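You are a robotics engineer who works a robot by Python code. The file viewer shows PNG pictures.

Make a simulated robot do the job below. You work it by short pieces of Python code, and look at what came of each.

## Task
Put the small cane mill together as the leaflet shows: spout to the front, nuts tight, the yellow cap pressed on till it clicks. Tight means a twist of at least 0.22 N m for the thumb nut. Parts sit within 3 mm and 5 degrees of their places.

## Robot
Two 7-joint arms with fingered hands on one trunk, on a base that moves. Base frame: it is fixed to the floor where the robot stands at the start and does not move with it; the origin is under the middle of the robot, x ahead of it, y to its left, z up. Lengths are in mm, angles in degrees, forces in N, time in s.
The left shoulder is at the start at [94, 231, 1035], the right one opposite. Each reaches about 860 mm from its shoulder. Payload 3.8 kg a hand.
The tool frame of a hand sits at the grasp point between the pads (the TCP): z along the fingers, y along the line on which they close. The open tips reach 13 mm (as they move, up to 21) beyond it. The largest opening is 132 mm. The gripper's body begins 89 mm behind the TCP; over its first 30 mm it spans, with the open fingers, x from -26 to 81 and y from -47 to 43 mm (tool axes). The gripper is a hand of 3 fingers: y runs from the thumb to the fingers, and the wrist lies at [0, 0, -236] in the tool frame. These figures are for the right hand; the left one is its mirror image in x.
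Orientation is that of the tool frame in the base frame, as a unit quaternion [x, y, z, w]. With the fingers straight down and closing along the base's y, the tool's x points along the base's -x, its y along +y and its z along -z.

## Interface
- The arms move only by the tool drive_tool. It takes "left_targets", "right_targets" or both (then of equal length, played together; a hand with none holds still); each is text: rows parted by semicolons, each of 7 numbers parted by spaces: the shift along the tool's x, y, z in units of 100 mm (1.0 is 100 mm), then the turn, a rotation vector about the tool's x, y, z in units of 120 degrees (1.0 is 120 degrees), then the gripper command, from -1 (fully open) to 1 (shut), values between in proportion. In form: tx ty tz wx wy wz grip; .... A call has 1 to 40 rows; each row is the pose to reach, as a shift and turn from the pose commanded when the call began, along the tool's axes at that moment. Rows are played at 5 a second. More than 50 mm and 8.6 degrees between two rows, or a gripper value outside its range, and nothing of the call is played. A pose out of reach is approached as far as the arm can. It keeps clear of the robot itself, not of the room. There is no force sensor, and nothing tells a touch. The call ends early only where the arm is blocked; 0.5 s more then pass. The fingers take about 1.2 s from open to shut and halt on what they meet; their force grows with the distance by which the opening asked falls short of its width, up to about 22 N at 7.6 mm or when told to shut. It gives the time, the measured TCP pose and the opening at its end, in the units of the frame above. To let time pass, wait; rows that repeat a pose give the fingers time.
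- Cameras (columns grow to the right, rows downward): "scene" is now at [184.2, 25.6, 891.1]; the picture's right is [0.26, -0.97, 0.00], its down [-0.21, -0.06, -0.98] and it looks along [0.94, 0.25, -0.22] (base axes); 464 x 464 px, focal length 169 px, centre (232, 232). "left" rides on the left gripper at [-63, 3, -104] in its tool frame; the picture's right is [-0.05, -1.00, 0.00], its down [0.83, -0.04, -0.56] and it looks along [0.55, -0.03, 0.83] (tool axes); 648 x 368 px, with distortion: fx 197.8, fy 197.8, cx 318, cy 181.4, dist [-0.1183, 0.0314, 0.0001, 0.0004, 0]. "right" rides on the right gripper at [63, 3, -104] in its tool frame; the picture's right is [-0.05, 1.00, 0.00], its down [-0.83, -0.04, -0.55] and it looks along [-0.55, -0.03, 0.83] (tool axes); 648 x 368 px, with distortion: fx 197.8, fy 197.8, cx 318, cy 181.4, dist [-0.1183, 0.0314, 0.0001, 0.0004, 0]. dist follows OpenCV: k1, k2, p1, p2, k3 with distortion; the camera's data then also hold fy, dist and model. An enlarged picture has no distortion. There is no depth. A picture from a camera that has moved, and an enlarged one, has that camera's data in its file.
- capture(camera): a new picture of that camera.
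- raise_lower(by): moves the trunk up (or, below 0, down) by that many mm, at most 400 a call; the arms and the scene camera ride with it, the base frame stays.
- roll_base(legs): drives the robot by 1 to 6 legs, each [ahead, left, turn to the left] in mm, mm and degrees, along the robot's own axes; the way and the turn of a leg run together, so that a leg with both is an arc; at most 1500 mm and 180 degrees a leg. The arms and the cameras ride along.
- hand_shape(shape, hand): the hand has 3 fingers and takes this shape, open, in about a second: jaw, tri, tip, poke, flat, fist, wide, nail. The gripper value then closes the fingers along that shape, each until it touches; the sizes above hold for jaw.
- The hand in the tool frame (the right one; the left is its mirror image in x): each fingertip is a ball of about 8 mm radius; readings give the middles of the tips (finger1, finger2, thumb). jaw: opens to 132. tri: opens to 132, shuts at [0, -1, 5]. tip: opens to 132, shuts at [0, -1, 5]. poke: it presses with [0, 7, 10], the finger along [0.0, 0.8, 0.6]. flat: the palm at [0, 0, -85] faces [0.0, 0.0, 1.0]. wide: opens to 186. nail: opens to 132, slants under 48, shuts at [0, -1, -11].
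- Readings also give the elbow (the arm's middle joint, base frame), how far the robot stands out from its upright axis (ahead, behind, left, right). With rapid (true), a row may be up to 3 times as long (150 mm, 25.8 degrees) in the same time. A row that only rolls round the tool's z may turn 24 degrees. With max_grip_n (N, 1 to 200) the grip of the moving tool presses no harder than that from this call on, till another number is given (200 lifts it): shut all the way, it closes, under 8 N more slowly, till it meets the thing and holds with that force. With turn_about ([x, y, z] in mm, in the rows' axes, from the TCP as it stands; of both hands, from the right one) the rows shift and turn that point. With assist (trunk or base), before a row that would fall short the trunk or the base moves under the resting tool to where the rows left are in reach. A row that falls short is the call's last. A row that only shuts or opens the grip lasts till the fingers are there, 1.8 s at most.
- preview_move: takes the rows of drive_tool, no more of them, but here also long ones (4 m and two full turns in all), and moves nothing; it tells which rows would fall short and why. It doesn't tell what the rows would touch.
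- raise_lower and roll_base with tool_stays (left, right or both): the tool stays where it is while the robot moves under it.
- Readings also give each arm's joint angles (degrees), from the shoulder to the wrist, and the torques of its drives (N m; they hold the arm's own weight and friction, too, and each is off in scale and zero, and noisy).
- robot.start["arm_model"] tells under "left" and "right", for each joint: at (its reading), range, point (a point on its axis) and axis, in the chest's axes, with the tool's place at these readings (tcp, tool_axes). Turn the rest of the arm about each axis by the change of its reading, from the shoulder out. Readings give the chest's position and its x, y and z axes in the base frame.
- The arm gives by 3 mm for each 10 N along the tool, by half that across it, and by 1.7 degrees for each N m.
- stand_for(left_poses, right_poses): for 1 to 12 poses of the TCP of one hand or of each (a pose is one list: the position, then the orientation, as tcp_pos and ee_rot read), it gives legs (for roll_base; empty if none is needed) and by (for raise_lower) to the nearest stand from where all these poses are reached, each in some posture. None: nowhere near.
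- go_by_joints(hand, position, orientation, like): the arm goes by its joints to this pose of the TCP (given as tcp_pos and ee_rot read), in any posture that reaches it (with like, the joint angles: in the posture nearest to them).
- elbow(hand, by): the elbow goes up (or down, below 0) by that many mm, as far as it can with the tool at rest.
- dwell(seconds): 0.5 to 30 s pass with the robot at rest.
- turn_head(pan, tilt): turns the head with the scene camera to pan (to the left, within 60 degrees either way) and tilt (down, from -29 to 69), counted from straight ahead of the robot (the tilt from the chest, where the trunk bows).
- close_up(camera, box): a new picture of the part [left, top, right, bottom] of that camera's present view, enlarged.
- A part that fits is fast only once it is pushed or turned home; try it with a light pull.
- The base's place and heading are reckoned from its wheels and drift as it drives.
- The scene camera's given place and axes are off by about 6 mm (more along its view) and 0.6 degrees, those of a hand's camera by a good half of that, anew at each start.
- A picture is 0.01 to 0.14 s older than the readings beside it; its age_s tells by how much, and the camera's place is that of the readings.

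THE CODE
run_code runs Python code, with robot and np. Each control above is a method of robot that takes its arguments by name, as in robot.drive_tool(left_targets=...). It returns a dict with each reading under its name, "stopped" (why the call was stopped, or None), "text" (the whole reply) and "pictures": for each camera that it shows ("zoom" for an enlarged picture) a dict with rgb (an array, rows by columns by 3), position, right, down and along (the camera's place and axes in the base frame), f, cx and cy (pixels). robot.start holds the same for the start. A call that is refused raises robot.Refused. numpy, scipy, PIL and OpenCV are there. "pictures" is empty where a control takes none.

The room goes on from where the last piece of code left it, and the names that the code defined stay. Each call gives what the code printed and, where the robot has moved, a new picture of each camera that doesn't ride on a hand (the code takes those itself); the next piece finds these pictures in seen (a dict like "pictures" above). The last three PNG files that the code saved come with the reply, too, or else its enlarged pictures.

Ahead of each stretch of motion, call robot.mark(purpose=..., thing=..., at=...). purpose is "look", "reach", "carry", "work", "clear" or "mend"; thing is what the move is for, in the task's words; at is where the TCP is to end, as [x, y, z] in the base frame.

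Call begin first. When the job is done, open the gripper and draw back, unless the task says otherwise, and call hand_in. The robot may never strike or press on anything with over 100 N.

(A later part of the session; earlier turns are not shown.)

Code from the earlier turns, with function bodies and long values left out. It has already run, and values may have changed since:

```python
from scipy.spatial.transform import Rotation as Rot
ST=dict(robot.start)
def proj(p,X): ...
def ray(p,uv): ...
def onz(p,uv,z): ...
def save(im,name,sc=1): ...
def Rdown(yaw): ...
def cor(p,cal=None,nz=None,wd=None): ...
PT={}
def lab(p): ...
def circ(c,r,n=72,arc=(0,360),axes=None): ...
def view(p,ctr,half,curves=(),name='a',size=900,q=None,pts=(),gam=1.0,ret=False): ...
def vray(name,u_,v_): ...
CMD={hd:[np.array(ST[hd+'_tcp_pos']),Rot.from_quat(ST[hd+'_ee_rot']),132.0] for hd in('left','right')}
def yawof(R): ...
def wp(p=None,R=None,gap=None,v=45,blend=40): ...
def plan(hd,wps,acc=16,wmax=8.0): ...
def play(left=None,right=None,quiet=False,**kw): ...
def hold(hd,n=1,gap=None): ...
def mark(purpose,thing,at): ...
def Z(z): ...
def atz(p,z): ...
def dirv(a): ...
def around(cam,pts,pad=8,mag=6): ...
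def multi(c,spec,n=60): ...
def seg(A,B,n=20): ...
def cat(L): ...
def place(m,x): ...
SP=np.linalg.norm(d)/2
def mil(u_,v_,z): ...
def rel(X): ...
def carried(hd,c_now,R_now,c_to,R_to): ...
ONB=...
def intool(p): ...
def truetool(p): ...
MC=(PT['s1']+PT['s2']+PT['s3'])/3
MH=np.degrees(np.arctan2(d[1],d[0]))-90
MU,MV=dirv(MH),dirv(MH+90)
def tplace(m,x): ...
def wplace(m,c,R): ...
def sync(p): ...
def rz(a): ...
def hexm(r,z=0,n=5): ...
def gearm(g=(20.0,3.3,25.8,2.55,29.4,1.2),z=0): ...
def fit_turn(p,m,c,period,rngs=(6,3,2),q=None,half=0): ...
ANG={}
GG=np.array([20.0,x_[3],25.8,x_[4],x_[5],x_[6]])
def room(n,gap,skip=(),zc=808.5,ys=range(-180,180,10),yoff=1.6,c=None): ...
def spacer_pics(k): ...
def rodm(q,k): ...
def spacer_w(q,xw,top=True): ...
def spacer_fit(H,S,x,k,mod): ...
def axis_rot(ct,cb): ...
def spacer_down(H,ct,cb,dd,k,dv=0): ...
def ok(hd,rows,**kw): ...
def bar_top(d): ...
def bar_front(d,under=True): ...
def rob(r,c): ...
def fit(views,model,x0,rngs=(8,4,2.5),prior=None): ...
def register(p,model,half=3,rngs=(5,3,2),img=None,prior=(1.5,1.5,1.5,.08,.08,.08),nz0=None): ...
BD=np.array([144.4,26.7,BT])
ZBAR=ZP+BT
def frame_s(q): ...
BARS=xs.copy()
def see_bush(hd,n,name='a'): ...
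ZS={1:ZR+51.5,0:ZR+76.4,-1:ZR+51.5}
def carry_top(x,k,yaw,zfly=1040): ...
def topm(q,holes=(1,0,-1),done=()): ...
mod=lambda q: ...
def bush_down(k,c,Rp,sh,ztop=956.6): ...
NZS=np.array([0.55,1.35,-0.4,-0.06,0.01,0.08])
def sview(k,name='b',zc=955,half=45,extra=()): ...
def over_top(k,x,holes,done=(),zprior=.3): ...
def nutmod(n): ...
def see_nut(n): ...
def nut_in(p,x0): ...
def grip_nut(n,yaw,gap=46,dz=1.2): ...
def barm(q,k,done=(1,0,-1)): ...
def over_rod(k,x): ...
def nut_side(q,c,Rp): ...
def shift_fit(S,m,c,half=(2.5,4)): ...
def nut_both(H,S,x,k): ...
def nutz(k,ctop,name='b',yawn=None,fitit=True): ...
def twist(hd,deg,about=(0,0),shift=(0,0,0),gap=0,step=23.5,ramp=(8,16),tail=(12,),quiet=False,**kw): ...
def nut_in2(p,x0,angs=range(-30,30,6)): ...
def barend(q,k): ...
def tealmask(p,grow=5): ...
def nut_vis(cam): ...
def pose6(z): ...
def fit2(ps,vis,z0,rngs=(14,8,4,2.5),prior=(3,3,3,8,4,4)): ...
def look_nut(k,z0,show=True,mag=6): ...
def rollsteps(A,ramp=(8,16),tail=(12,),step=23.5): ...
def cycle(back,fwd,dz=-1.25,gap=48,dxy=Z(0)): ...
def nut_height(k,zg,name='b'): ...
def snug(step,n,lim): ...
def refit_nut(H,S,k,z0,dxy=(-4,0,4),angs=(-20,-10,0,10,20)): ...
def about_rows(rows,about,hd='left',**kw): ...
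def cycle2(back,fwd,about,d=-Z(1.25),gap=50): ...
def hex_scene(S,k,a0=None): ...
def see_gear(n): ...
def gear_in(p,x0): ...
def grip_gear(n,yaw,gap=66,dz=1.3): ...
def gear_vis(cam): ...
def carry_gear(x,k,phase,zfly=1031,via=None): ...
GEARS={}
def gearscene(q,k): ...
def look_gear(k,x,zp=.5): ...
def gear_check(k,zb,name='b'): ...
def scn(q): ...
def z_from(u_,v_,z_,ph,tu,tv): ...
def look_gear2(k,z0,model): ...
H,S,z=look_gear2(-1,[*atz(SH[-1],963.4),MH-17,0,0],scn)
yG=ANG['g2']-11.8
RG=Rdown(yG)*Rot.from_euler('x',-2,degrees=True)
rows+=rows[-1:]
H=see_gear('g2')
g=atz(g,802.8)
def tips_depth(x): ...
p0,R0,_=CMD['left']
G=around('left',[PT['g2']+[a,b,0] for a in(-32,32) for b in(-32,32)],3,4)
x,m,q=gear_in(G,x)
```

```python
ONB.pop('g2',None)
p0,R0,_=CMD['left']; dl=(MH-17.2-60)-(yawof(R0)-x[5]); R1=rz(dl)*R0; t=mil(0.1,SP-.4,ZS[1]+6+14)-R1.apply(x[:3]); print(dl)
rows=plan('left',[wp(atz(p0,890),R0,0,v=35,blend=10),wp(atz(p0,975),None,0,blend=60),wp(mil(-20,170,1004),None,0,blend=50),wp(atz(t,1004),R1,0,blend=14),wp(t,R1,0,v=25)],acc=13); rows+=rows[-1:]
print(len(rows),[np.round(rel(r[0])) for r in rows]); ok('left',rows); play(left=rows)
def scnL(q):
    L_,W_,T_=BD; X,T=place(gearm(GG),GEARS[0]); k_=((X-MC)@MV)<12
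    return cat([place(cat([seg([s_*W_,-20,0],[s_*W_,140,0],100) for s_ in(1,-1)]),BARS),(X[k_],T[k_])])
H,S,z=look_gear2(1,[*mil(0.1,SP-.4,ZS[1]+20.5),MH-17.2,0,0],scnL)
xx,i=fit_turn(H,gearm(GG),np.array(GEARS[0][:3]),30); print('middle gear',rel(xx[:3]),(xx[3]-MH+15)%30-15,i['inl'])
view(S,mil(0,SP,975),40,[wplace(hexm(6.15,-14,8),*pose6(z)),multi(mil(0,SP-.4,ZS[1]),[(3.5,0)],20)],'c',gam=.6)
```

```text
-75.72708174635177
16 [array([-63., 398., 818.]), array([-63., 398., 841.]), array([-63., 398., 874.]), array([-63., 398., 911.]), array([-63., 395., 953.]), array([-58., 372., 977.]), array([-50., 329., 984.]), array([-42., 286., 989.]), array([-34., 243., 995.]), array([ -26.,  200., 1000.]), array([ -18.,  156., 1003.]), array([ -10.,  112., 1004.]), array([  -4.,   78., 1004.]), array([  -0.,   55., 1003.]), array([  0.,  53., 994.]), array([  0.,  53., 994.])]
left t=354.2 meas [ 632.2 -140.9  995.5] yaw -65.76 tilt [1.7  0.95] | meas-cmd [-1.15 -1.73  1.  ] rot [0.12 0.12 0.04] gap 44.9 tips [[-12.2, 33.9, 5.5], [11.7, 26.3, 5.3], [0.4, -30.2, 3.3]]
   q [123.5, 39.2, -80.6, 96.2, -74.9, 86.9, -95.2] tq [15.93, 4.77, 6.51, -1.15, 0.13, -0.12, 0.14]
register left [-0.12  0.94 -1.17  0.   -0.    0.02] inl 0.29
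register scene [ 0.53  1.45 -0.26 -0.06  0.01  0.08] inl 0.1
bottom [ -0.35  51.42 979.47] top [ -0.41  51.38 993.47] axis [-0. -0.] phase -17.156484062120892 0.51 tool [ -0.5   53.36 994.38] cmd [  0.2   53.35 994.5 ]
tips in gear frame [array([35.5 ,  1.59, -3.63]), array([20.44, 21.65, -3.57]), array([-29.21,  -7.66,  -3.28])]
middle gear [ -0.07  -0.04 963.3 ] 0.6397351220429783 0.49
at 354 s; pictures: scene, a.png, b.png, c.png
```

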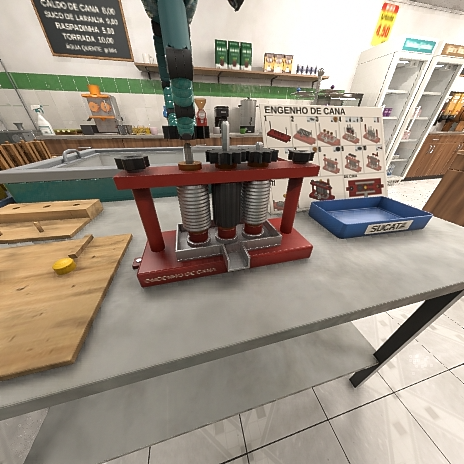

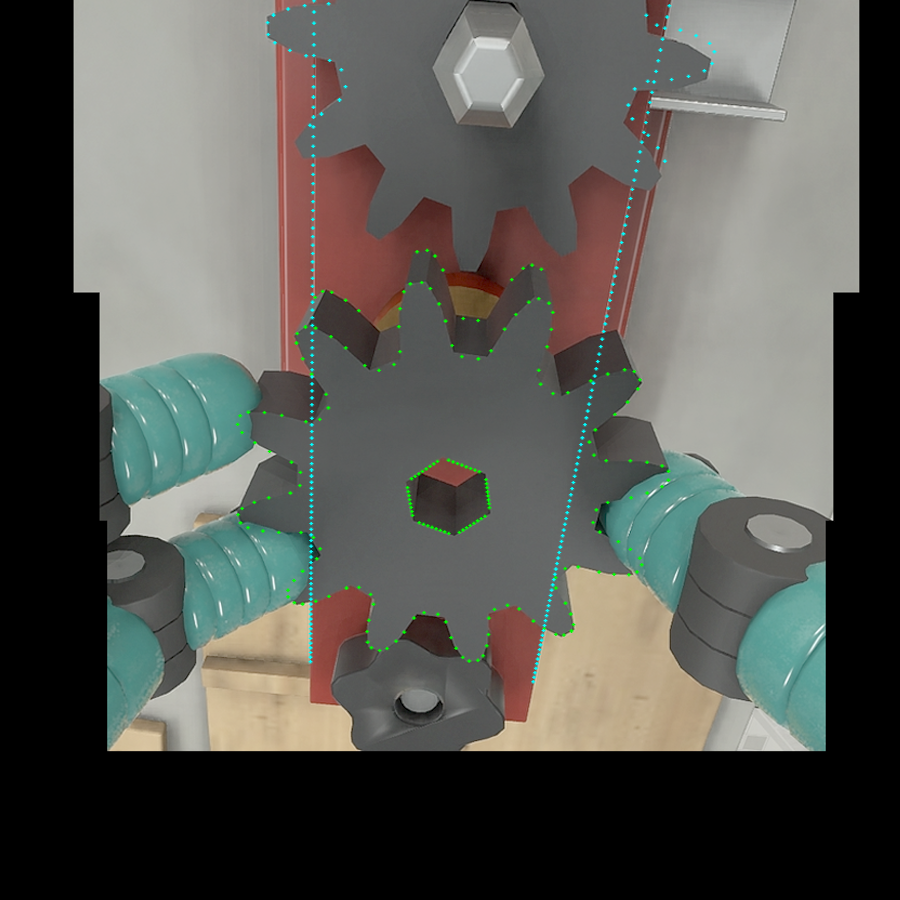

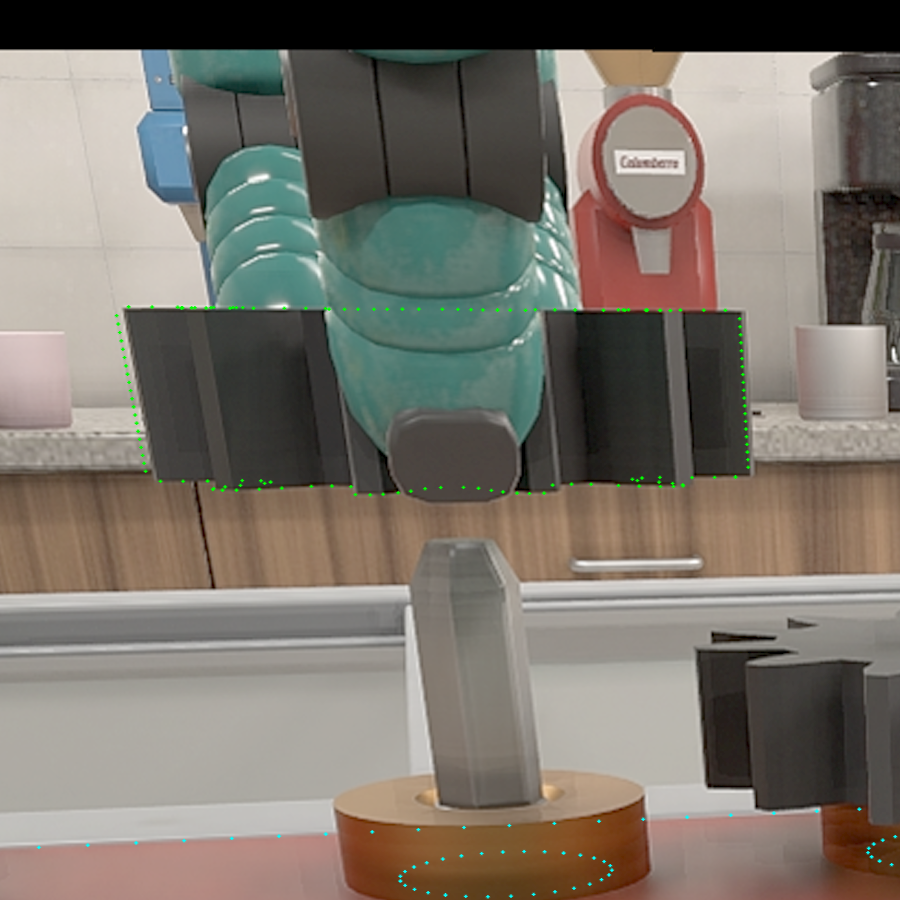

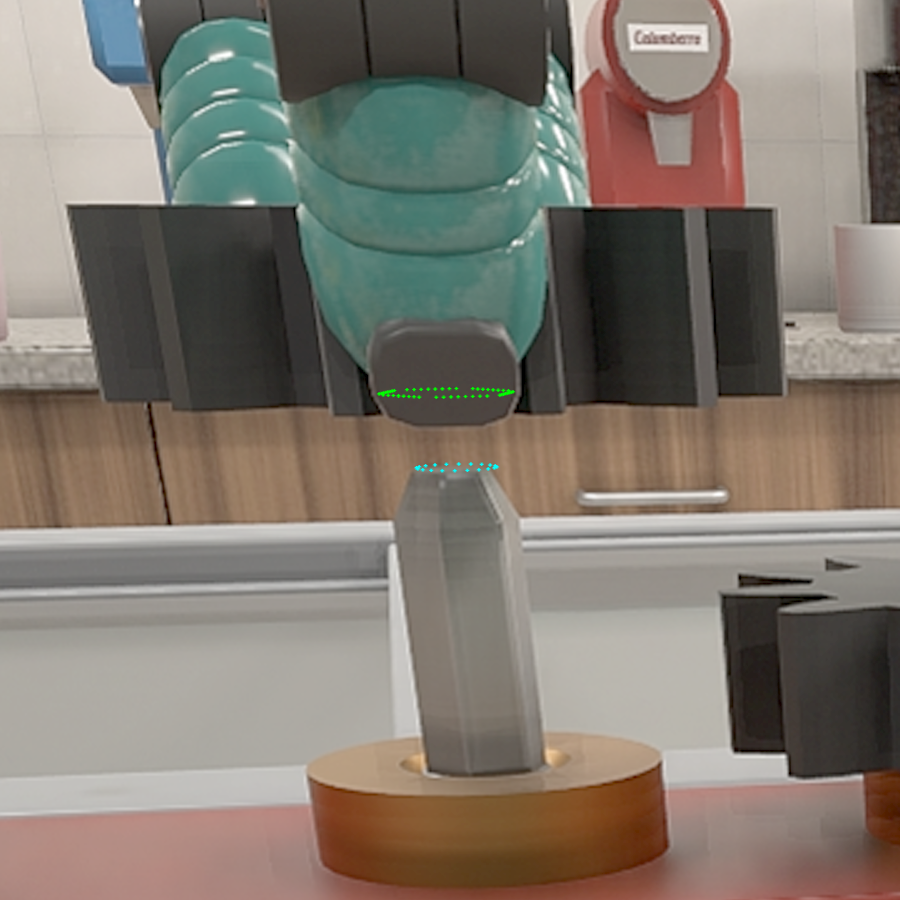

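```python
sync(H); c,Rp=pose6(z); b=c+Rp.apply([0,0,-14])-.3*MV; tgt=mil(.05,51.6,0)
p1,R1=carried('left',b,Rp,atz(tgt,b[2]-3.5),rz(MH-15.6)); p2=p1-Z(b[2]-3.5-949.2+.4)
play(left=plan('left',[wp(p1,R1,0,v=3,blend=1),wp(p1-Z(7),R1,0,v=4,blend=1),wp(p2,R1,0,v=5)]))
H,S,z=look_gear2(1,[*atz(tgt,963.3),MH-15.6,0,0],scnL)
```

```text
sync left [-0.65 -0.25 -0.11] [0.3  0.2  0.07] -> [ 0.01 -0.   -0.01]
left t=356.1 meas [ 633.3 -141.5  964.1] yaw -64.42 tilt [1.73 0.81] | meas-cmd [ 0.42 -2.71  0.39] rot [ 0.17 -0.08 -0.17] gap 44.9 tips [[-12.2, 33.9, 5.5], [11.7, 26.3, 5.3], [0.3, -30.0, 3.5]]
   q [122.1, 39.0, -83.1, 97.8, -76.8, 83.5, -93.0] tq [14.69, 3.2, 5.63, -1.02, 0.02, -0.19, 0.07]
register left [ 0.15 -0.72 -1.06 -0.01 -0.01 -0.02] inl 0.33
register scene [ 0.52  1.33 -0.13 -0.06  0.01  0.08] inl 0.16
bottom [ -0.27  50.93 948.98] top [ -0.26  50.9  962.98] axis [ 0. -0.] phase -15.676610026522464 0.49 tool [ -0.24  52.45 964.51] cmd [ -0.1   53.88 963.71]
tips in gear frame [array([35.79,  1.1 , -2.81]), array([20.79, 21.2 , -2.91]), array([-28.71,  -7.99,  -3.  ])]
at 356 s; pictures: scene, a.png, b.png
```

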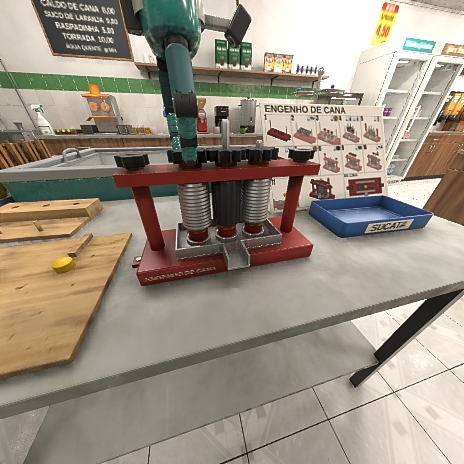

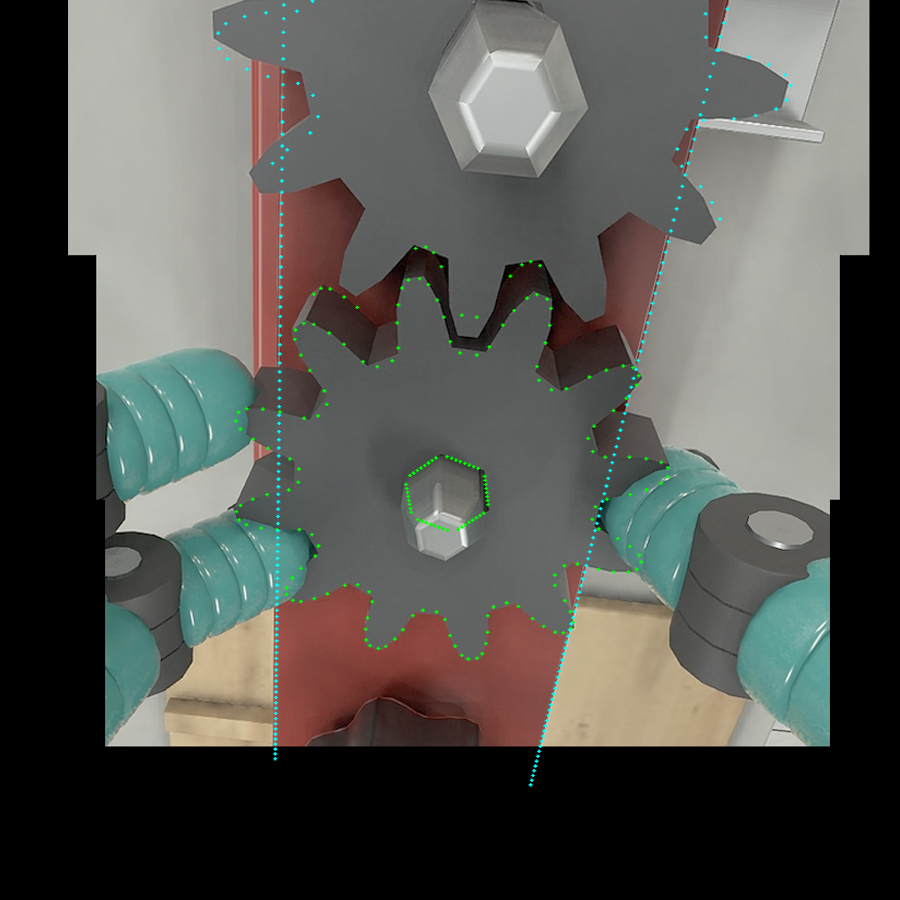

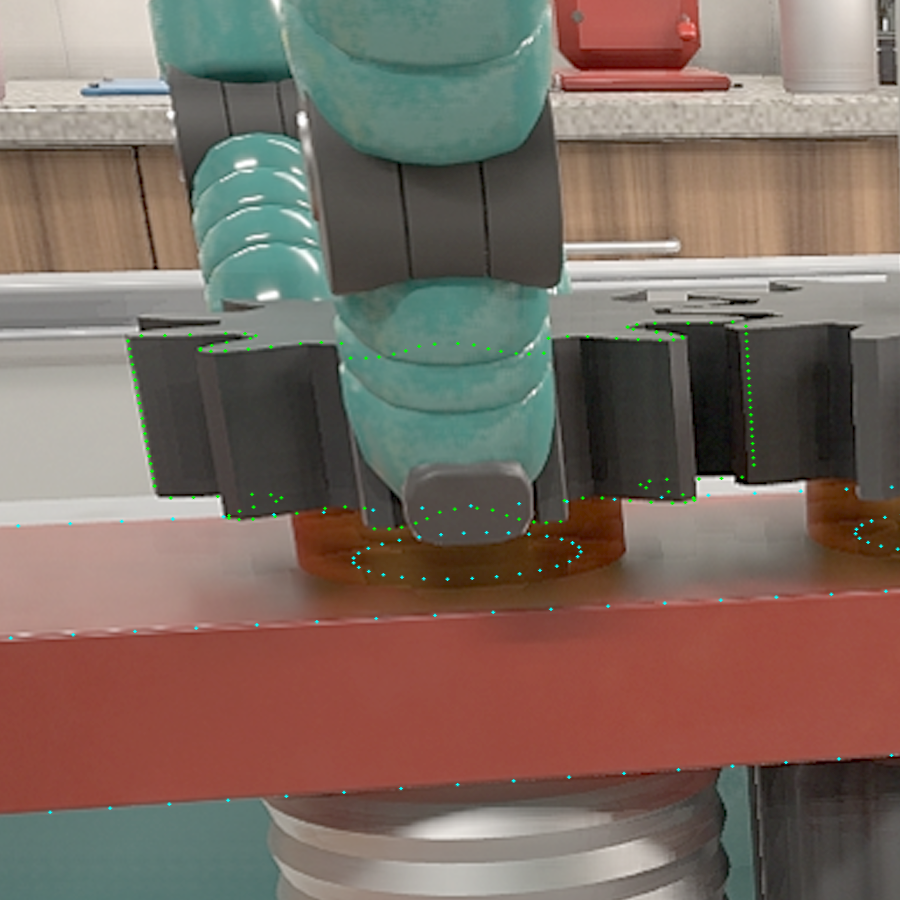

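```python
V_=[onz(*vray('a',*w),994.5) for w in((430,93),(587,108),(462,169),(538,177))]; print([rel(v) for v in V_],(np.degrees(np.arctan2(*(V_[0]-V_[1])[[1,0]]))-MH),(np.degrees(np.arctan2(*(V_[2]-V_[3])[[1,0]]))-MH))
sync(H); GEARS[1]=[*mil(-.1,51.2,963.3),z[3]]
p0,R0,_=CMD['left']; mark('clear','gear',p0+Z(40))
play(left=hold('left',1,66),quiet=True)
CH=np.degrees(np.arctan2(*(PT['crank']-PT['hand'])[[1,0]])); print('arm heading',CH-MH)
yC=CH; g=atz(PT['crank']-dirv(CH)*55,814.2)
mark('reach','crank',g)
rows=plan('left',[wp(atz(p0,992),R0,66,v=30,blend=6),wp(mil(0,66,1012),None,None,blend=14),wp(mil(0,330,985),None,None,blend=80),wp(atz(g,925),None,None,blend=30),wp(atz(g,895),yC,38,blend=10),wp(atz(g,858),yC,38,v=30)],wmax=8.5)
rows+=rows[-1:]
print(len(rows),[(np.round(rel(r[0])),round(yawof(r[1])-MH)) for r in rows]); play(left=rows)
H=around('left',[PT['crank']+[a,b,0] for a in(-25,25) for b in(-25,25)]+[PT['hand']+[a,b,c_] for a in(-25,25) for b in(-25,25) for c_ in(-60,0)],3,4)
def crankm(): # own frame: origin at the hub's top, the arm along -x
    return cat([circ([0,0,0],14.8,60,arc=(-135,135)),place(hexm(6.15,0,8),[0,0,0,90])]+[seg([-14,s_*9,0],[-100,s_*9,0],50) for s_ in(1,-1)])
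view(H,atz(g,815),100,[place(crankm(),[*PT['crank'],CH])],'a',gam=.7,size=1200)
```

```text
[array([  6.14,  -0.74, 994.5 ]), array([ -5.25,  -1.12, 994.5 ]), array([  3.21,   4.06, 994.5 ]), array([ -2.55,   3.93, 994.5 ])] 1.9089404167259723 1.3100446123628373
sync left [ 0.41 -1.38  0.79] [ 0.21 -0.09 -0.16] -> [ 0.01 -0.01 -0.  ]
arm heading 89.62728714007302
26 [(array([ -0.,  52., 977.]), -86), (array([ -0.,  56., 997.]), -84), (array([  -0.,   68., 1010.]), -76), (array([  -0.,   88., 1010.]), -68), (array([   0.,  109., 1008.]), -60), (array([   0.,  129., 1006.]), -51), (array([   0.,  150., 1003.]), -43), (array([   0.,  171., 1001.]), -35), (array([  0., 191., 999.]), -26), (array([  0., 212., 997.]), -18), (array([ -0., 232., 995.]), -10), (array([ -0., 253., 993.]), -1), (array([ -0., 274., 991.]), 7), (array([ -0., 294., 988.]), 15), (array([ -0., 314., 983.]), 24), (array([ -0., 333., 977.]), 32), (array([ -0., 352., 970.]), 40), (array([ -0., 371., 961.]), 49), (array([ -0., 388., 951.]), 57), (array([ -0., 406., 940.]), 65), (array([ -1., 424., 930.]), 74), (array([ -1., 432., 914.]), 82), (array([ -1., 432., 896.]), 89), (array([ -1., 432., 870.]), 90), (array([ -1., 432., 858.]), 90), (array([ -1., 432., 858.]), 90)]
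left t=362.8 meas [489.  210.7 855.9] yaw 111.76 tilt [ 0. -0.] | meas-cmd [-0.45 -0.91 -2.1 ] rot [-0.   -0.   -0.05] gap 40.0 tips [[-11.9, 27.3, 4.2], [11.2, 27.5, 4.6], [0.1, -28.3, 3.3]]
   q [108.4, 90.0, -103.5, 110.1, -82.4, 66.0, 38.7] tq [9.93, 3.45, 5.62, 0.29, 0.02, -0.15, 0.05]
at 363 s; pictures: scene, a.png
```

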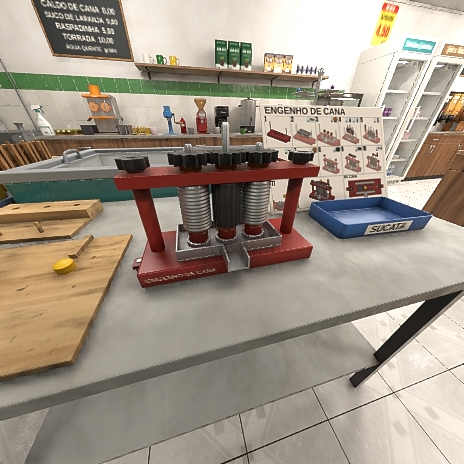

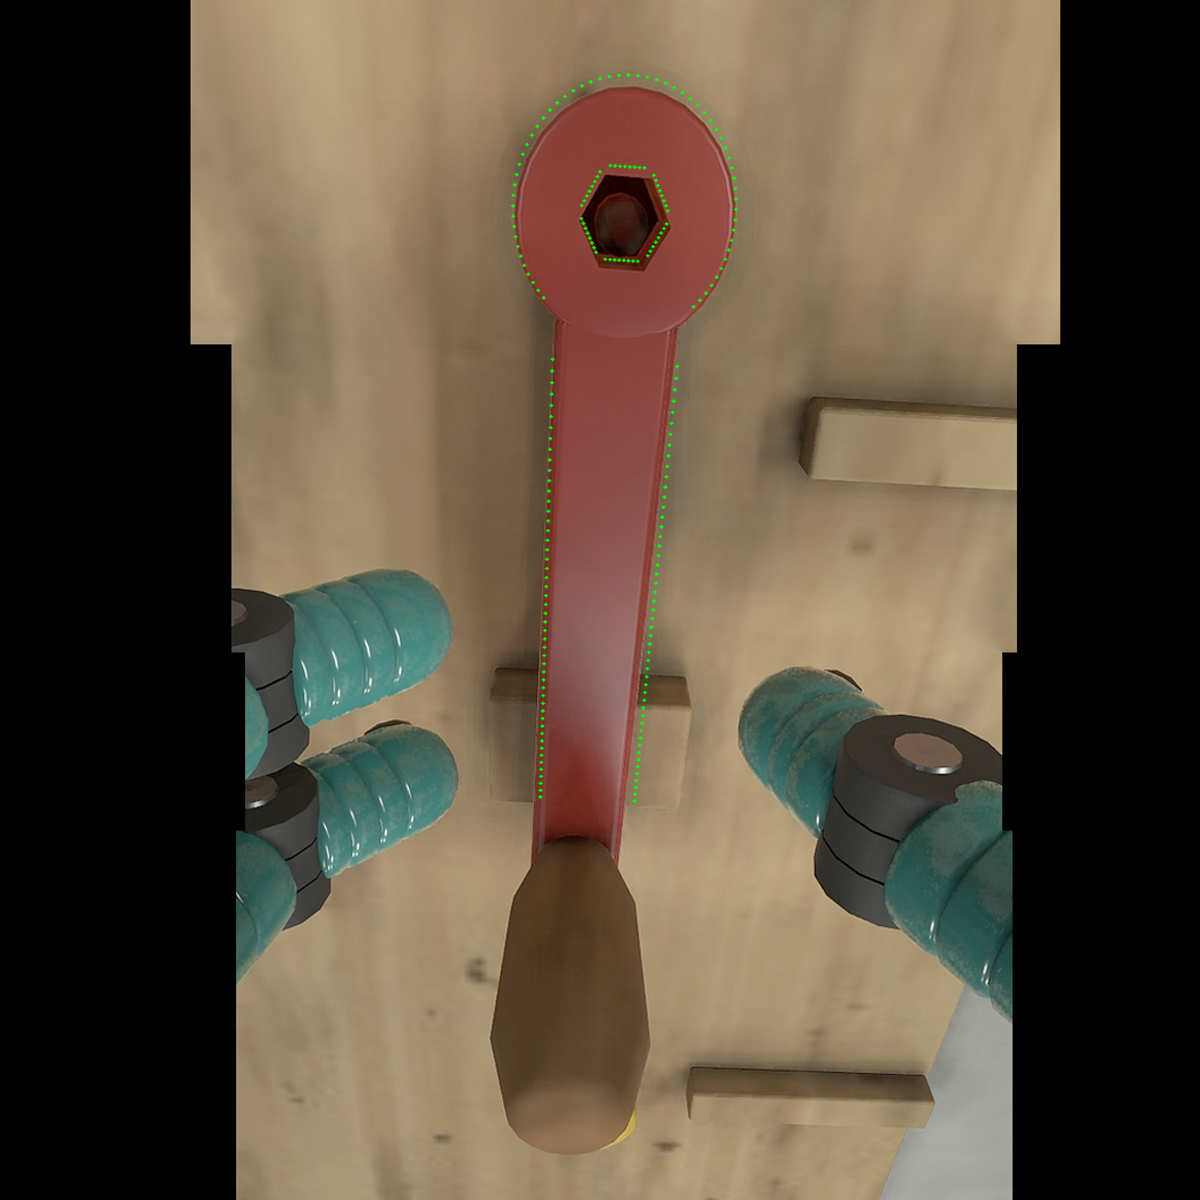

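```python
q,w=vray('a',660,676); B0=onz(q,w,789.4); print('block foot',rel(B0))
q,w=vray('a',660,706); d=ray(q,w); t=((B0-q['position'])@MV)/(d@MV); print('block top edge',rel(q['position']+d*t))
for w_ in((690,706),(490,700),(682,805)): q,w=vray('a',*w_); print(rel(onz(q,w,803)))
def crankm(r=14.3,w=8.8,dz=-1): return cat([circ([0,0,0],r,60,arc=(-135,135)),place(hexm(6.15,0,8),[0,0,0,90])]+[seg([-14,s_*w,dz],[-100,s_*w,dz],50) for s_ in(1,-1)])
xx,i=fit([(cor(H),lab(H))],lambda x,i:place(crankm(x[3],x[4]),[x[0],x[1],815.2,x[2]]),[*(PT['crank']-1.2*MV)[:2],CH,14.3,8.8],(8,5,3,2)); print(rel(atz(xx,815.2)),xx[2]-MH,xx[3:],i['inl'])
CRM=crankm(xx[3],xx[4]); CRP=np.array([xx[0],xx[1],815.2,xx[2]])
view(H,CRP[:3]-20*MV,40,[place(CRM,CRP)],'a',gam=.6)
print(rel(truetool(H)[0]),rel(CMD['left'][0]))
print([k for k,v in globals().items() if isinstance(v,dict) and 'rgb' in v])
```

```text
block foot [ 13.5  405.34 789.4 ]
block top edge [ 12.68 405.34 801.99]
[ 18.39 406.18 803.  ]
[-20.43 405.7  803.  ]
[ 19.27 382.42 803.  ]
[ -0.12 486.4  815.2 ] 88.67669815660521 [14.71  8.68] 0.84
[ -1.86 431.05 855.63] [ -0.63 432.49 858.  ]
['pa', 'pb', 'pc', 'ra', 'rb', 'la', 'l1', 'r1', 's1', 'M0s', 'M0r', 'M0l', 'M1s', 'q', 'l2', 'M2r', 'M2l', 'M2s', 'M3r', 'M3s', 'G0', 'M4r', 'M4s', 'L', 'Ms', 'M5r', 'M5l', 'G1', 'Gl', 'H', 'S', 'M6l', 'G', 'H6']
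at 363 s; pictures: a.png
```

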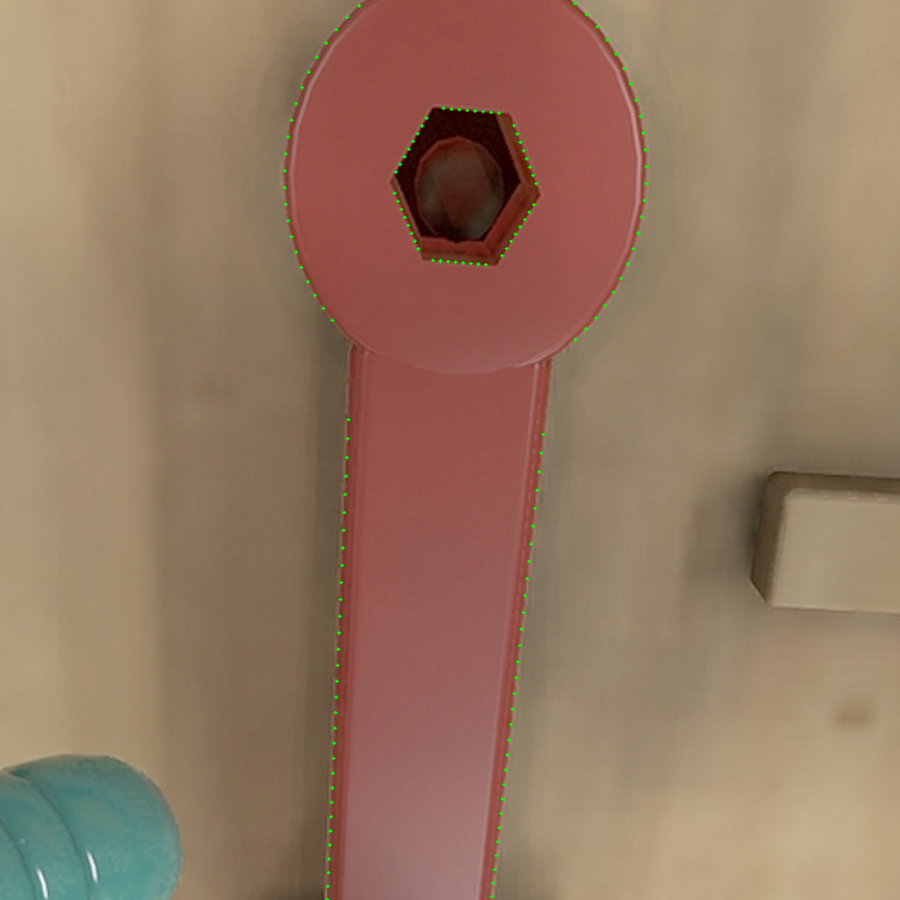

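```python
H6=around('left',[CRP[:3]+[a,b,0] for a in(-8,8) for b in(-8,8)],3,6)
a_=view(H6,CRP[:3],9,[],gam=.4,size=700,ret=True)
ims=[a_]
for n in('M5l','M6l','Gl','M0l','M2l','M0s','M1s','M2s','M3s','M4s','Ms'):
    p=globals()[n]; w=proj(cor(p),CRP[:3]); h_,w_=p['rgb'].shape[:2]
    if 20<w[0]<w_-20 and 20<w[1]<h_-20: print(n,w,p.get('old')); ims.append(view(p,CRP[:3]-40*MV,85,[],gam=.7,size=700,ret=True))
save(np.hstack(ims[:2]),'a')
if len(ims)>2: save(np.hstack(ims[2:4]),'b')
if len(ims)>4: save(np.hstack(ims[4:6]),'c')
```

```text
M5l [616.57 343.38] None
M0l [375.07 311.47] True
M2l [265.59 487.99] None
M0s [470.02 502.79] True
M1s [441.79 650.01] True
at 363 s; pictures: a.png, b.png, c.png
```

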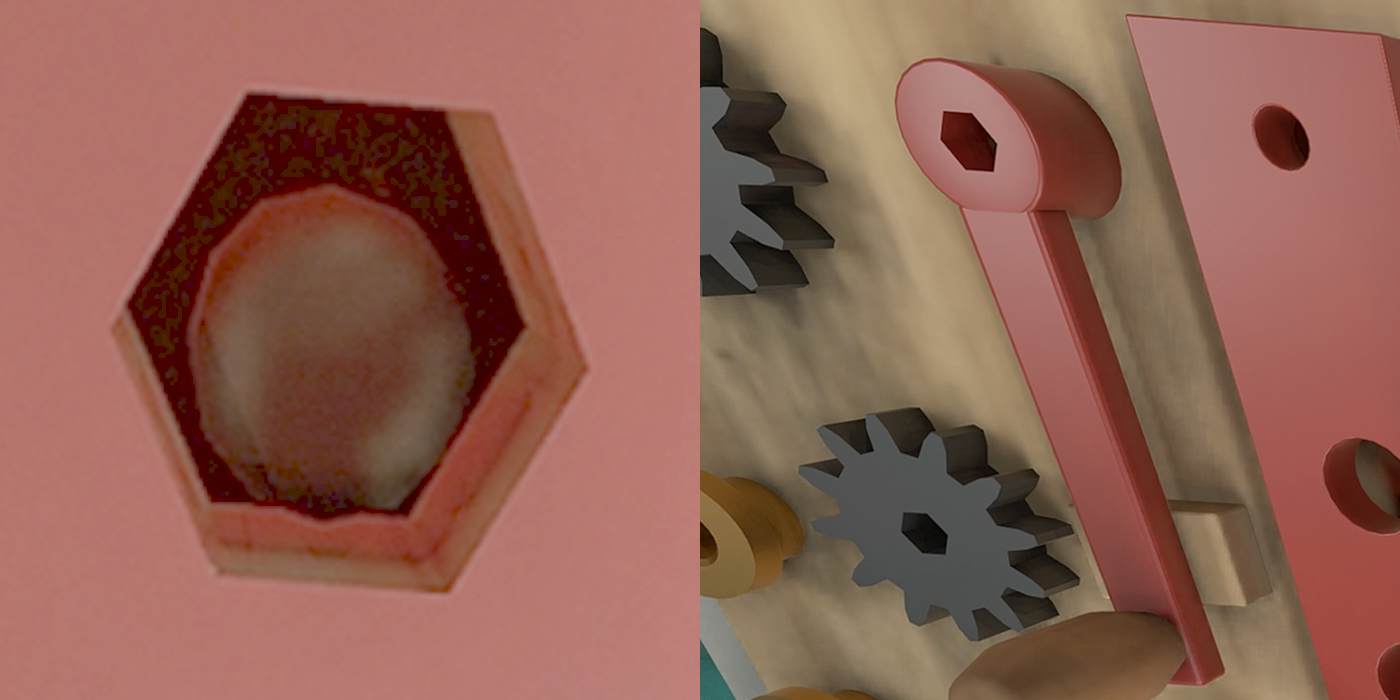

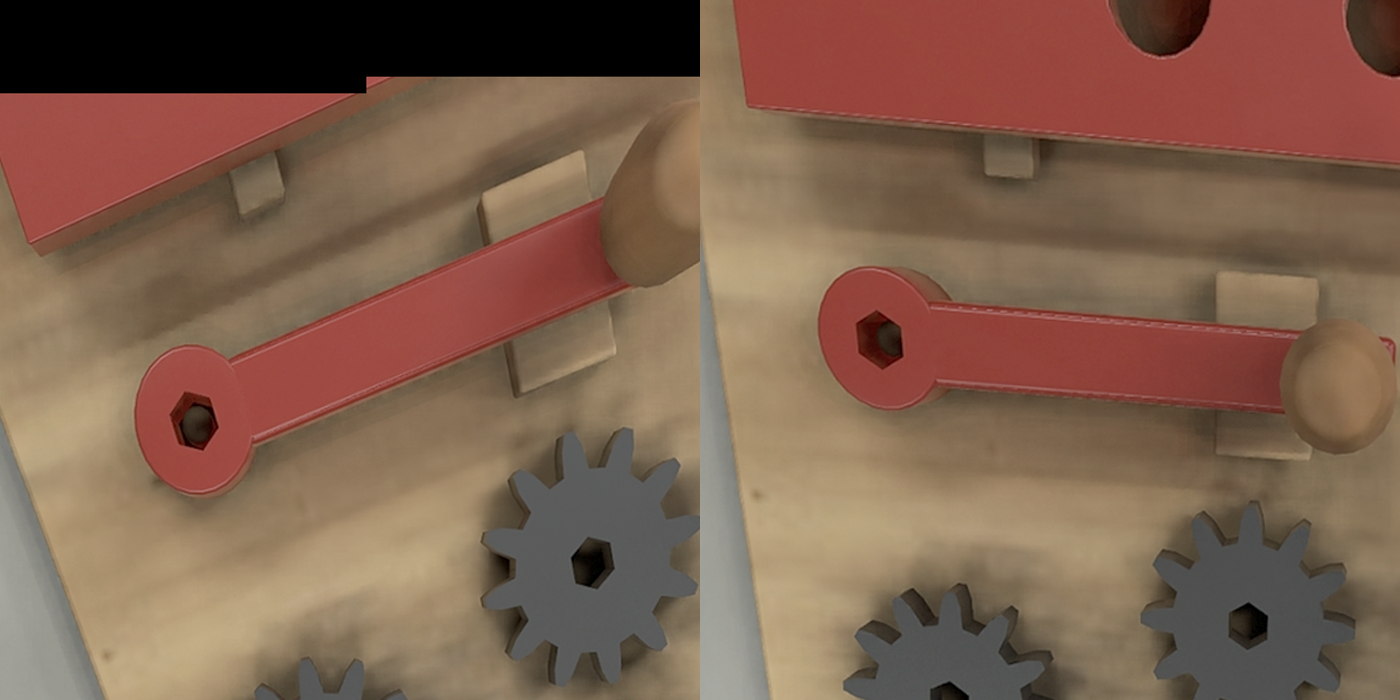

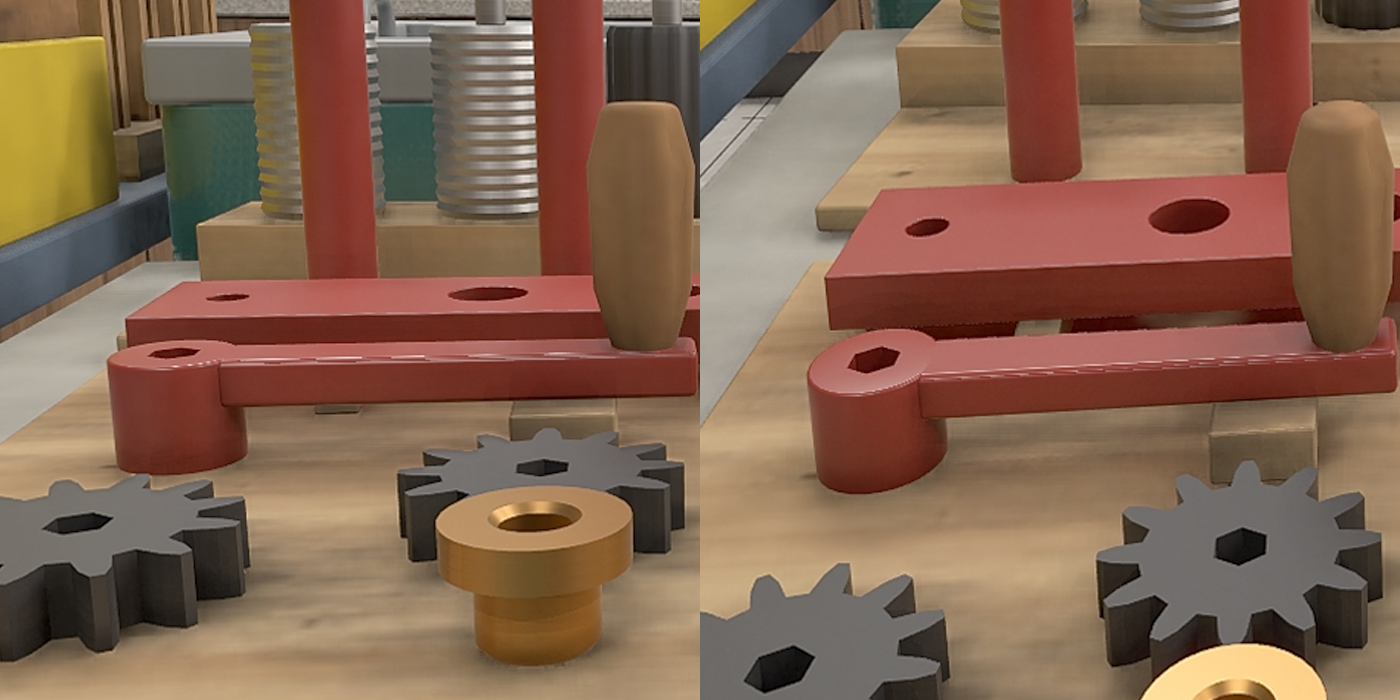

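```python
sync(H); yC=CRP[3]; g=atz(CRP[:3]-dirv(yC)*55,813.6)
play(left=plan('left',[wp(g+Z(18),yC,34,v=20,blend=6),wp(g,yC,32,v=14)]),quiet=True)
play(left=hold('left',1,0))
def crank_in(x0,name='a'):
    P,R,_=CMD['left']; G=around('left',[P+R.apply([a,b,0]) for a in(-72,48) for b in(-22,22)],3,4); q=intool(G)
    x,i=fit([(q,lab(G),tealmask(G))],lambda x,i:tplace(CRM,x),x0,(14,8,4,2.5),prior=[3,3,3,3,4,4]); print('crank in tool',x,i['inl'],i['med'])
    view(G,[-25,0,0],70,[tplace(CRM,x)],name,q=q,gam=.6); return x,G
x,G=crank_in([-55,0,-1.6,0,0,0])
```

```text
sync left [-0.6  -1.8  -2.37] [-0.04  0.02 -0.1 ] -> [-0.08 -0.01  0.03]
left t=365.4 meas [488.9 212.1 814. ] yaw 110.68 tilt [-0.16 -0.03] | meas-cmd [-0.25  1.78  0.4 ] rot [-0.03  0.16 -0.17] gap 15.2 tips [[-12.0, 13.5, 5.2], [11.9, 14.2, 5.2], [-0.4, -14.9, 3.0]]
   q [103.4, 87.1, -104.4, 108.2, -85.4, 60.8, 38.5] tq [10.88, 3.42, 5.57, -0.33, -0.04, -0.17, 0.1]
crank in tool [-53.96  -0.56  -1.    -0.31  -2.01   0.04] 0.65 0.4
at 365 s; pictures: scene, a.png
```

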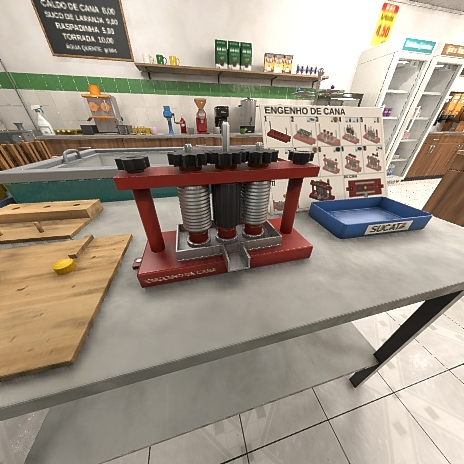

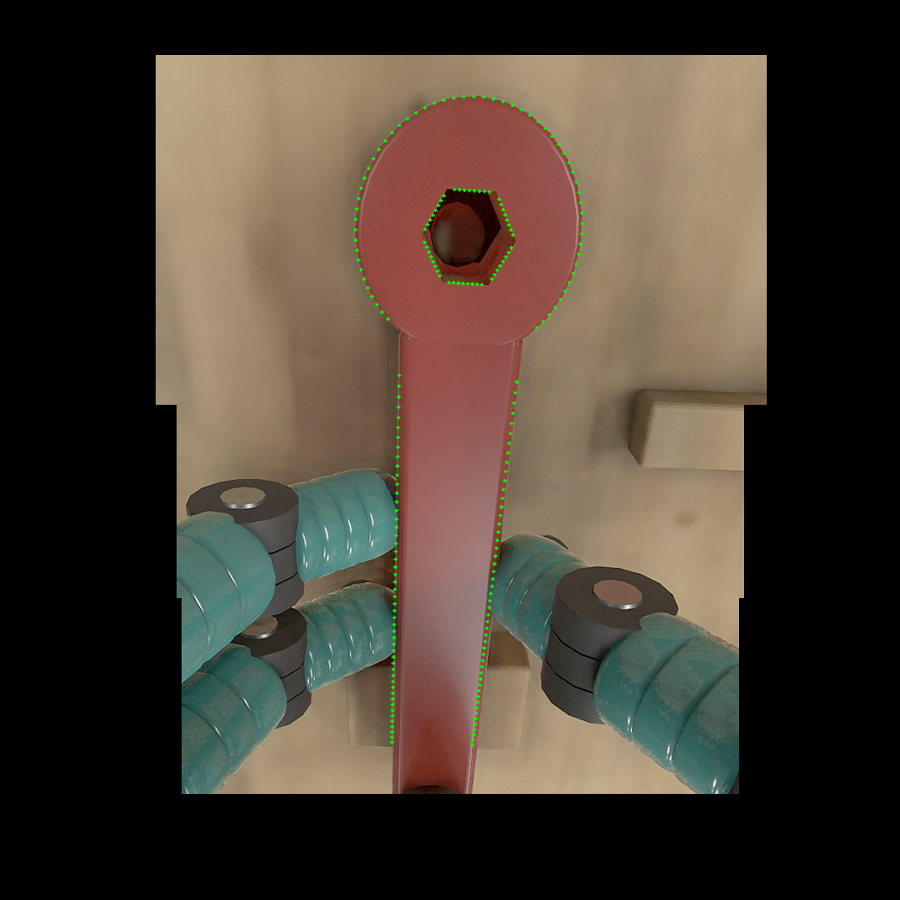

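```python
xc0=x.copy(); p0,R0,_=CMD['left']; mark('carry','crank',mil(0,-54,988))
s_=R0.apply([0,.6,0])
play(left=plan('left',[wp(p0+s_+Z(3),R0,0,v=4,blend=1),wp(p0+s_+Z(34),R0,0,v=12)],acc=8))
x,G=crank_in(x)
```

```text
left t=366.7 meas [488.6 210.2 849.9] yaw 110.68 tilt [-0.16 -0.03] | meas-cmd [0.01 0.09 2.3 ] rot [-0.03  0.16 -0.17] gap 15.1 tips [[-12.0, 13.5, 5.2], [11.9, 14.2, 5.2], [-0.4, -14.9, 3.0]]
   q [109.3, 89.7, -105.3, 110.0, -82.6, 64.8, 37.7] tq [11.33, 2.74, 6.04, -0.08, 0.16, -0.06, 0.08]
crank in tool [-53.97  -0.81  -1.87   0.69   0.41   0.19] 0.73 0.35
at 367 s; pictures: scene, a.png
```

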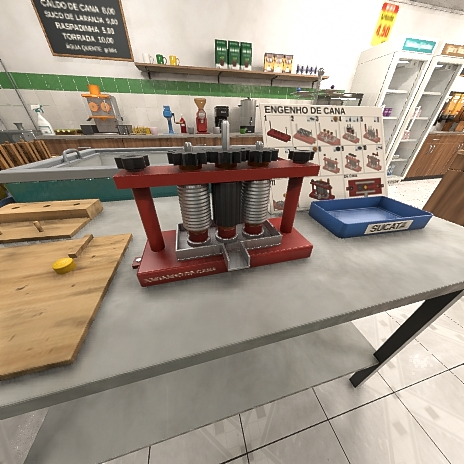

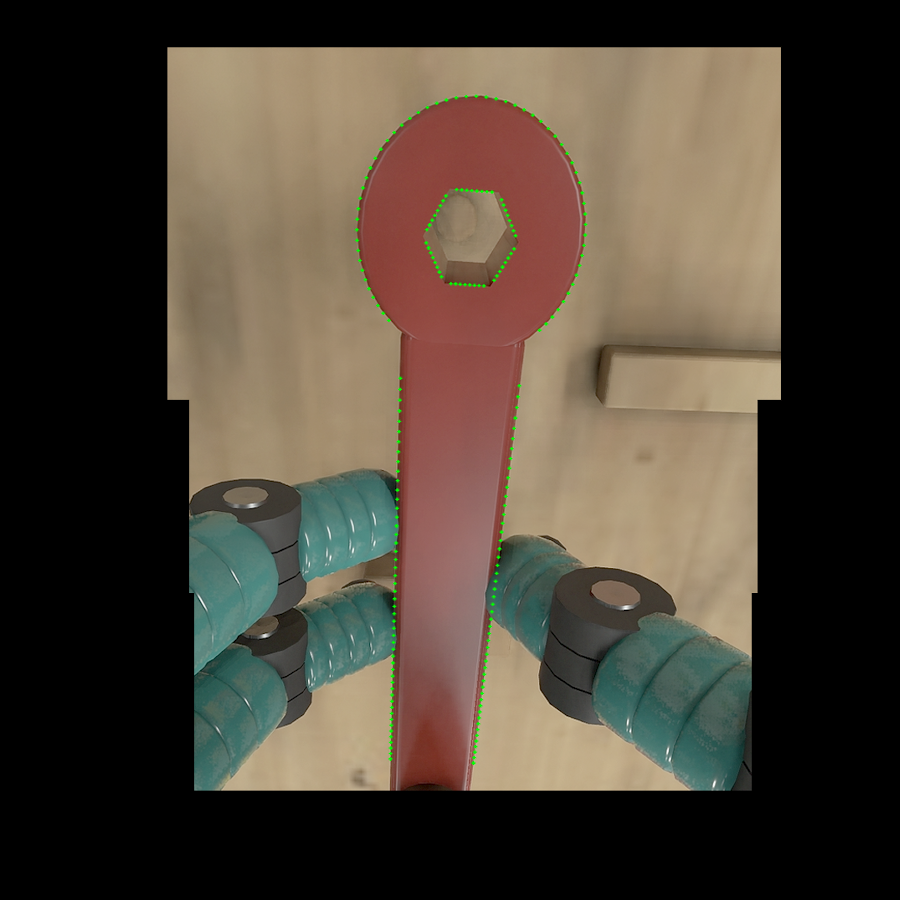

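```python
for n in('crank','hand','arm'): ONB.pop(n,None)
p0,R0,_=CMD['left']; yaw=MH+91.0; R1=Rdown(yaw); t=mil(.1,-.5,ZS[0]+6+26)-R1.apply(x[:3])
rows=plan('left',[wp(atz(p0,1000),R0,0,blend=80),wp(mil(0,240,1037),None,0,blend=60),wp(atz(t,1037),R1,0,blend=14),wp(t,R1,0,v=20)],acc=11); rows+=rows[-1:]
print(len(rows),[np.round(rel(r[0])) for r in rows]); ok('left',rows); play(left=rows)
def crank_vis(cam):
    a=np.degrees(np.arctan2(cam[1],cam[0])); el=np.degrees(np.arctan2(cam[2],np.hypot(*cam[:2])))
    if el>25: return cat([circ([0,0,0],14.75,60,arc=(-135,135)),place(hexm(6.15,0,10),[0,0,0,90])]+[seg([-14,s_*8.75,-1.5],[-45,s_*8.75,-1.5],20) for s_ in(1,-1)])
    e=dirv(a+90); sg=np.sign(cam[1]); out=[seg(e*14.75*s_+Z(-25),e*14.75*s_+Z(-12 if e[0]*s_<0 else -1.5),16) for s_ in(1,-1)]
    out+=[seg([-16,(sg if cam[2]<0 else -sg)*8.3,0],[-100,(sg if cam[2]<0 else -sg)*8.3,0],60),seg([-16,(-sg if cam[2]<-11 else sg)*8.3,-11],[-122,(-sg if cam[2]<-11 else sg)*8.3,-11],70)]
    out+=[circ(Z(-26),14.3,24,arc=(a+120,a+240) if cam[2]<-26 else (a-60,a+60)),circ(Z(0),14.3,24,arc=(a-60,a+60) if cam[2]<0 else (a+120,a+240))]
    return cat(out)
def millm(q):
    L_,W_,T_=BD; X,T=place(gearm(GG),GEARS[1]); k_=((X-MC)@MV)>35
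    return cat([place(cat([seg([s_*W_,-140,0],[s_*W_,110,0],140) for s_ in(1,-1)]),BARS),(X[k_],T[k_])])
def look_crank(z0):
    c0=np.array(z0[:3])
    H=around('left',[mil(a,b,ZBAR) for a in(-32,32) for b in(-60,45)]+[c0+MU*a+MV*b for a in(-20,20) for b in(-70,20)],4,4)
    register(H,lambda q:cat([place(cat([seg([s_*26.7,-140,0],[s_*26.7,40,0],140) for s_ in(1,-1)]),BARS),place(gearm(GG),GEARS[0]),place(gearm(GG),GEARS[-1])]),half=3,prior=(2,2,1.2,.06,.06,.1))
    S=around('scene',[mil(0,j,zz) for j in(-140,50) for zz in(925,c0[2]+15)],4)
    register(S,lambda q:place(bar_front(BD,False),BARS),half=0,rngs=(6,3,2),prior=(.3,.3,1,.03,.03,.03),nz0=NZS)
    best=None
    for dz in(0,-2,2):
        z,i,ms=fit2([H,S],crank_vis,np.array(z0)+[0,0,dz,0,0,0],rngs=(14,8,4,2.5))
        if best is None or i['inl']>best[1]['inl']: best=(z,i,ms)
    z,i,ms=best; c,Rp=pose6(z)
    print('bottom',rel(c+Rp.apply([0,0,-26])),'top',rel(c),'axis',Rp.apply([0,0,1])@np.array([MU,MV]).T,'heading',z[3]-MH,i['inl'],'tool',rel(truetool(H)[0]),'cmd',rel(CMD['left'][0]))
    view(H,c-Z(10)-10*MV,40,[ms[0],wplace(place(hexm(6.15,-26,8),[0,0,0,90]),c,Rp),place(gearm(GG),GEARS[0]),place(hexm(3.5),[*mil(.1,-.5,ZS[0]),MH+1.5])],'a',gam=.6)
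    view(S,mil(0,-45,c[2]-15),80,[ms[1],place(bar_front(BD,False),BARS)],'b',gam=.6,size=1200); return H,S,z
GEARS[0]=[*mil(0,-.4,963.3),MH+.6]
H,S,z=look_crank([*mil(.1,-.5,1031),yaw,0,0])
```

```text
19 [array([ -2., 431., 856.]), array([ -2., 431., 875.]), array([ -2., 431., 904.]), array([ -2., 430., 943.]), array([ -2., 414., 983.]), array([  -1.,  379., 1008.]), array([  -1.,  337., 1018.]), array([  -1.,  294., 1026.]), array([  -0.,  251., 1033.]), array([  -0.,  208., 1036.]), array([   0.,  165., 1037.]), array([   0.,  121., 1037.]), array([   0.,   77., 1037.]), array([   0.,   34., 1037.]), array([   0.,   -5., 1037.]), array([   0.,  -34., 1037.]), array([   0.,  -53., 1036.]), array([   0.,  -54., 1029.]), array([   0.,  -54., 1029.])]
left t=370.9 meas [ 672.  -238.5 1030.6] yaw 113.26 tilt [-0.06 -0.1 ] | meas-cmd [-2.09  0.5   1.94] rot [-0.1   0.06  0.08] gap 14.7 tips [[-12.0, 13.5, 5.2], [11.9, 14.2, 5.2], [-0.4, -14.9, 3.0]]
   q [135.5, 21.4, -88.6, 71.9, -61.6, 85.2, 77.0] tq [15.69, 6.19, 5.24, -1.57, 0.07, -0.21, 0.13]
register left [-0.86  1.45  0.95 -0.   -0.   -0.06] inl 0.32
register scene [ 0.43  1.13 -0.11 -0.08  0.    0.07] inl 0.28
bottom [   1.24    1.91 1006.68] top [  -0.25    1.42 1032.64] axis [-0.06 -0.02] heading 90.89444015367394 0.46 tool [  -0.38  -52.11 1032.1 ] cmd [   0.24  -54.47 1028.66]
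at 371 s; pictures: scene, a.png, b.png
```

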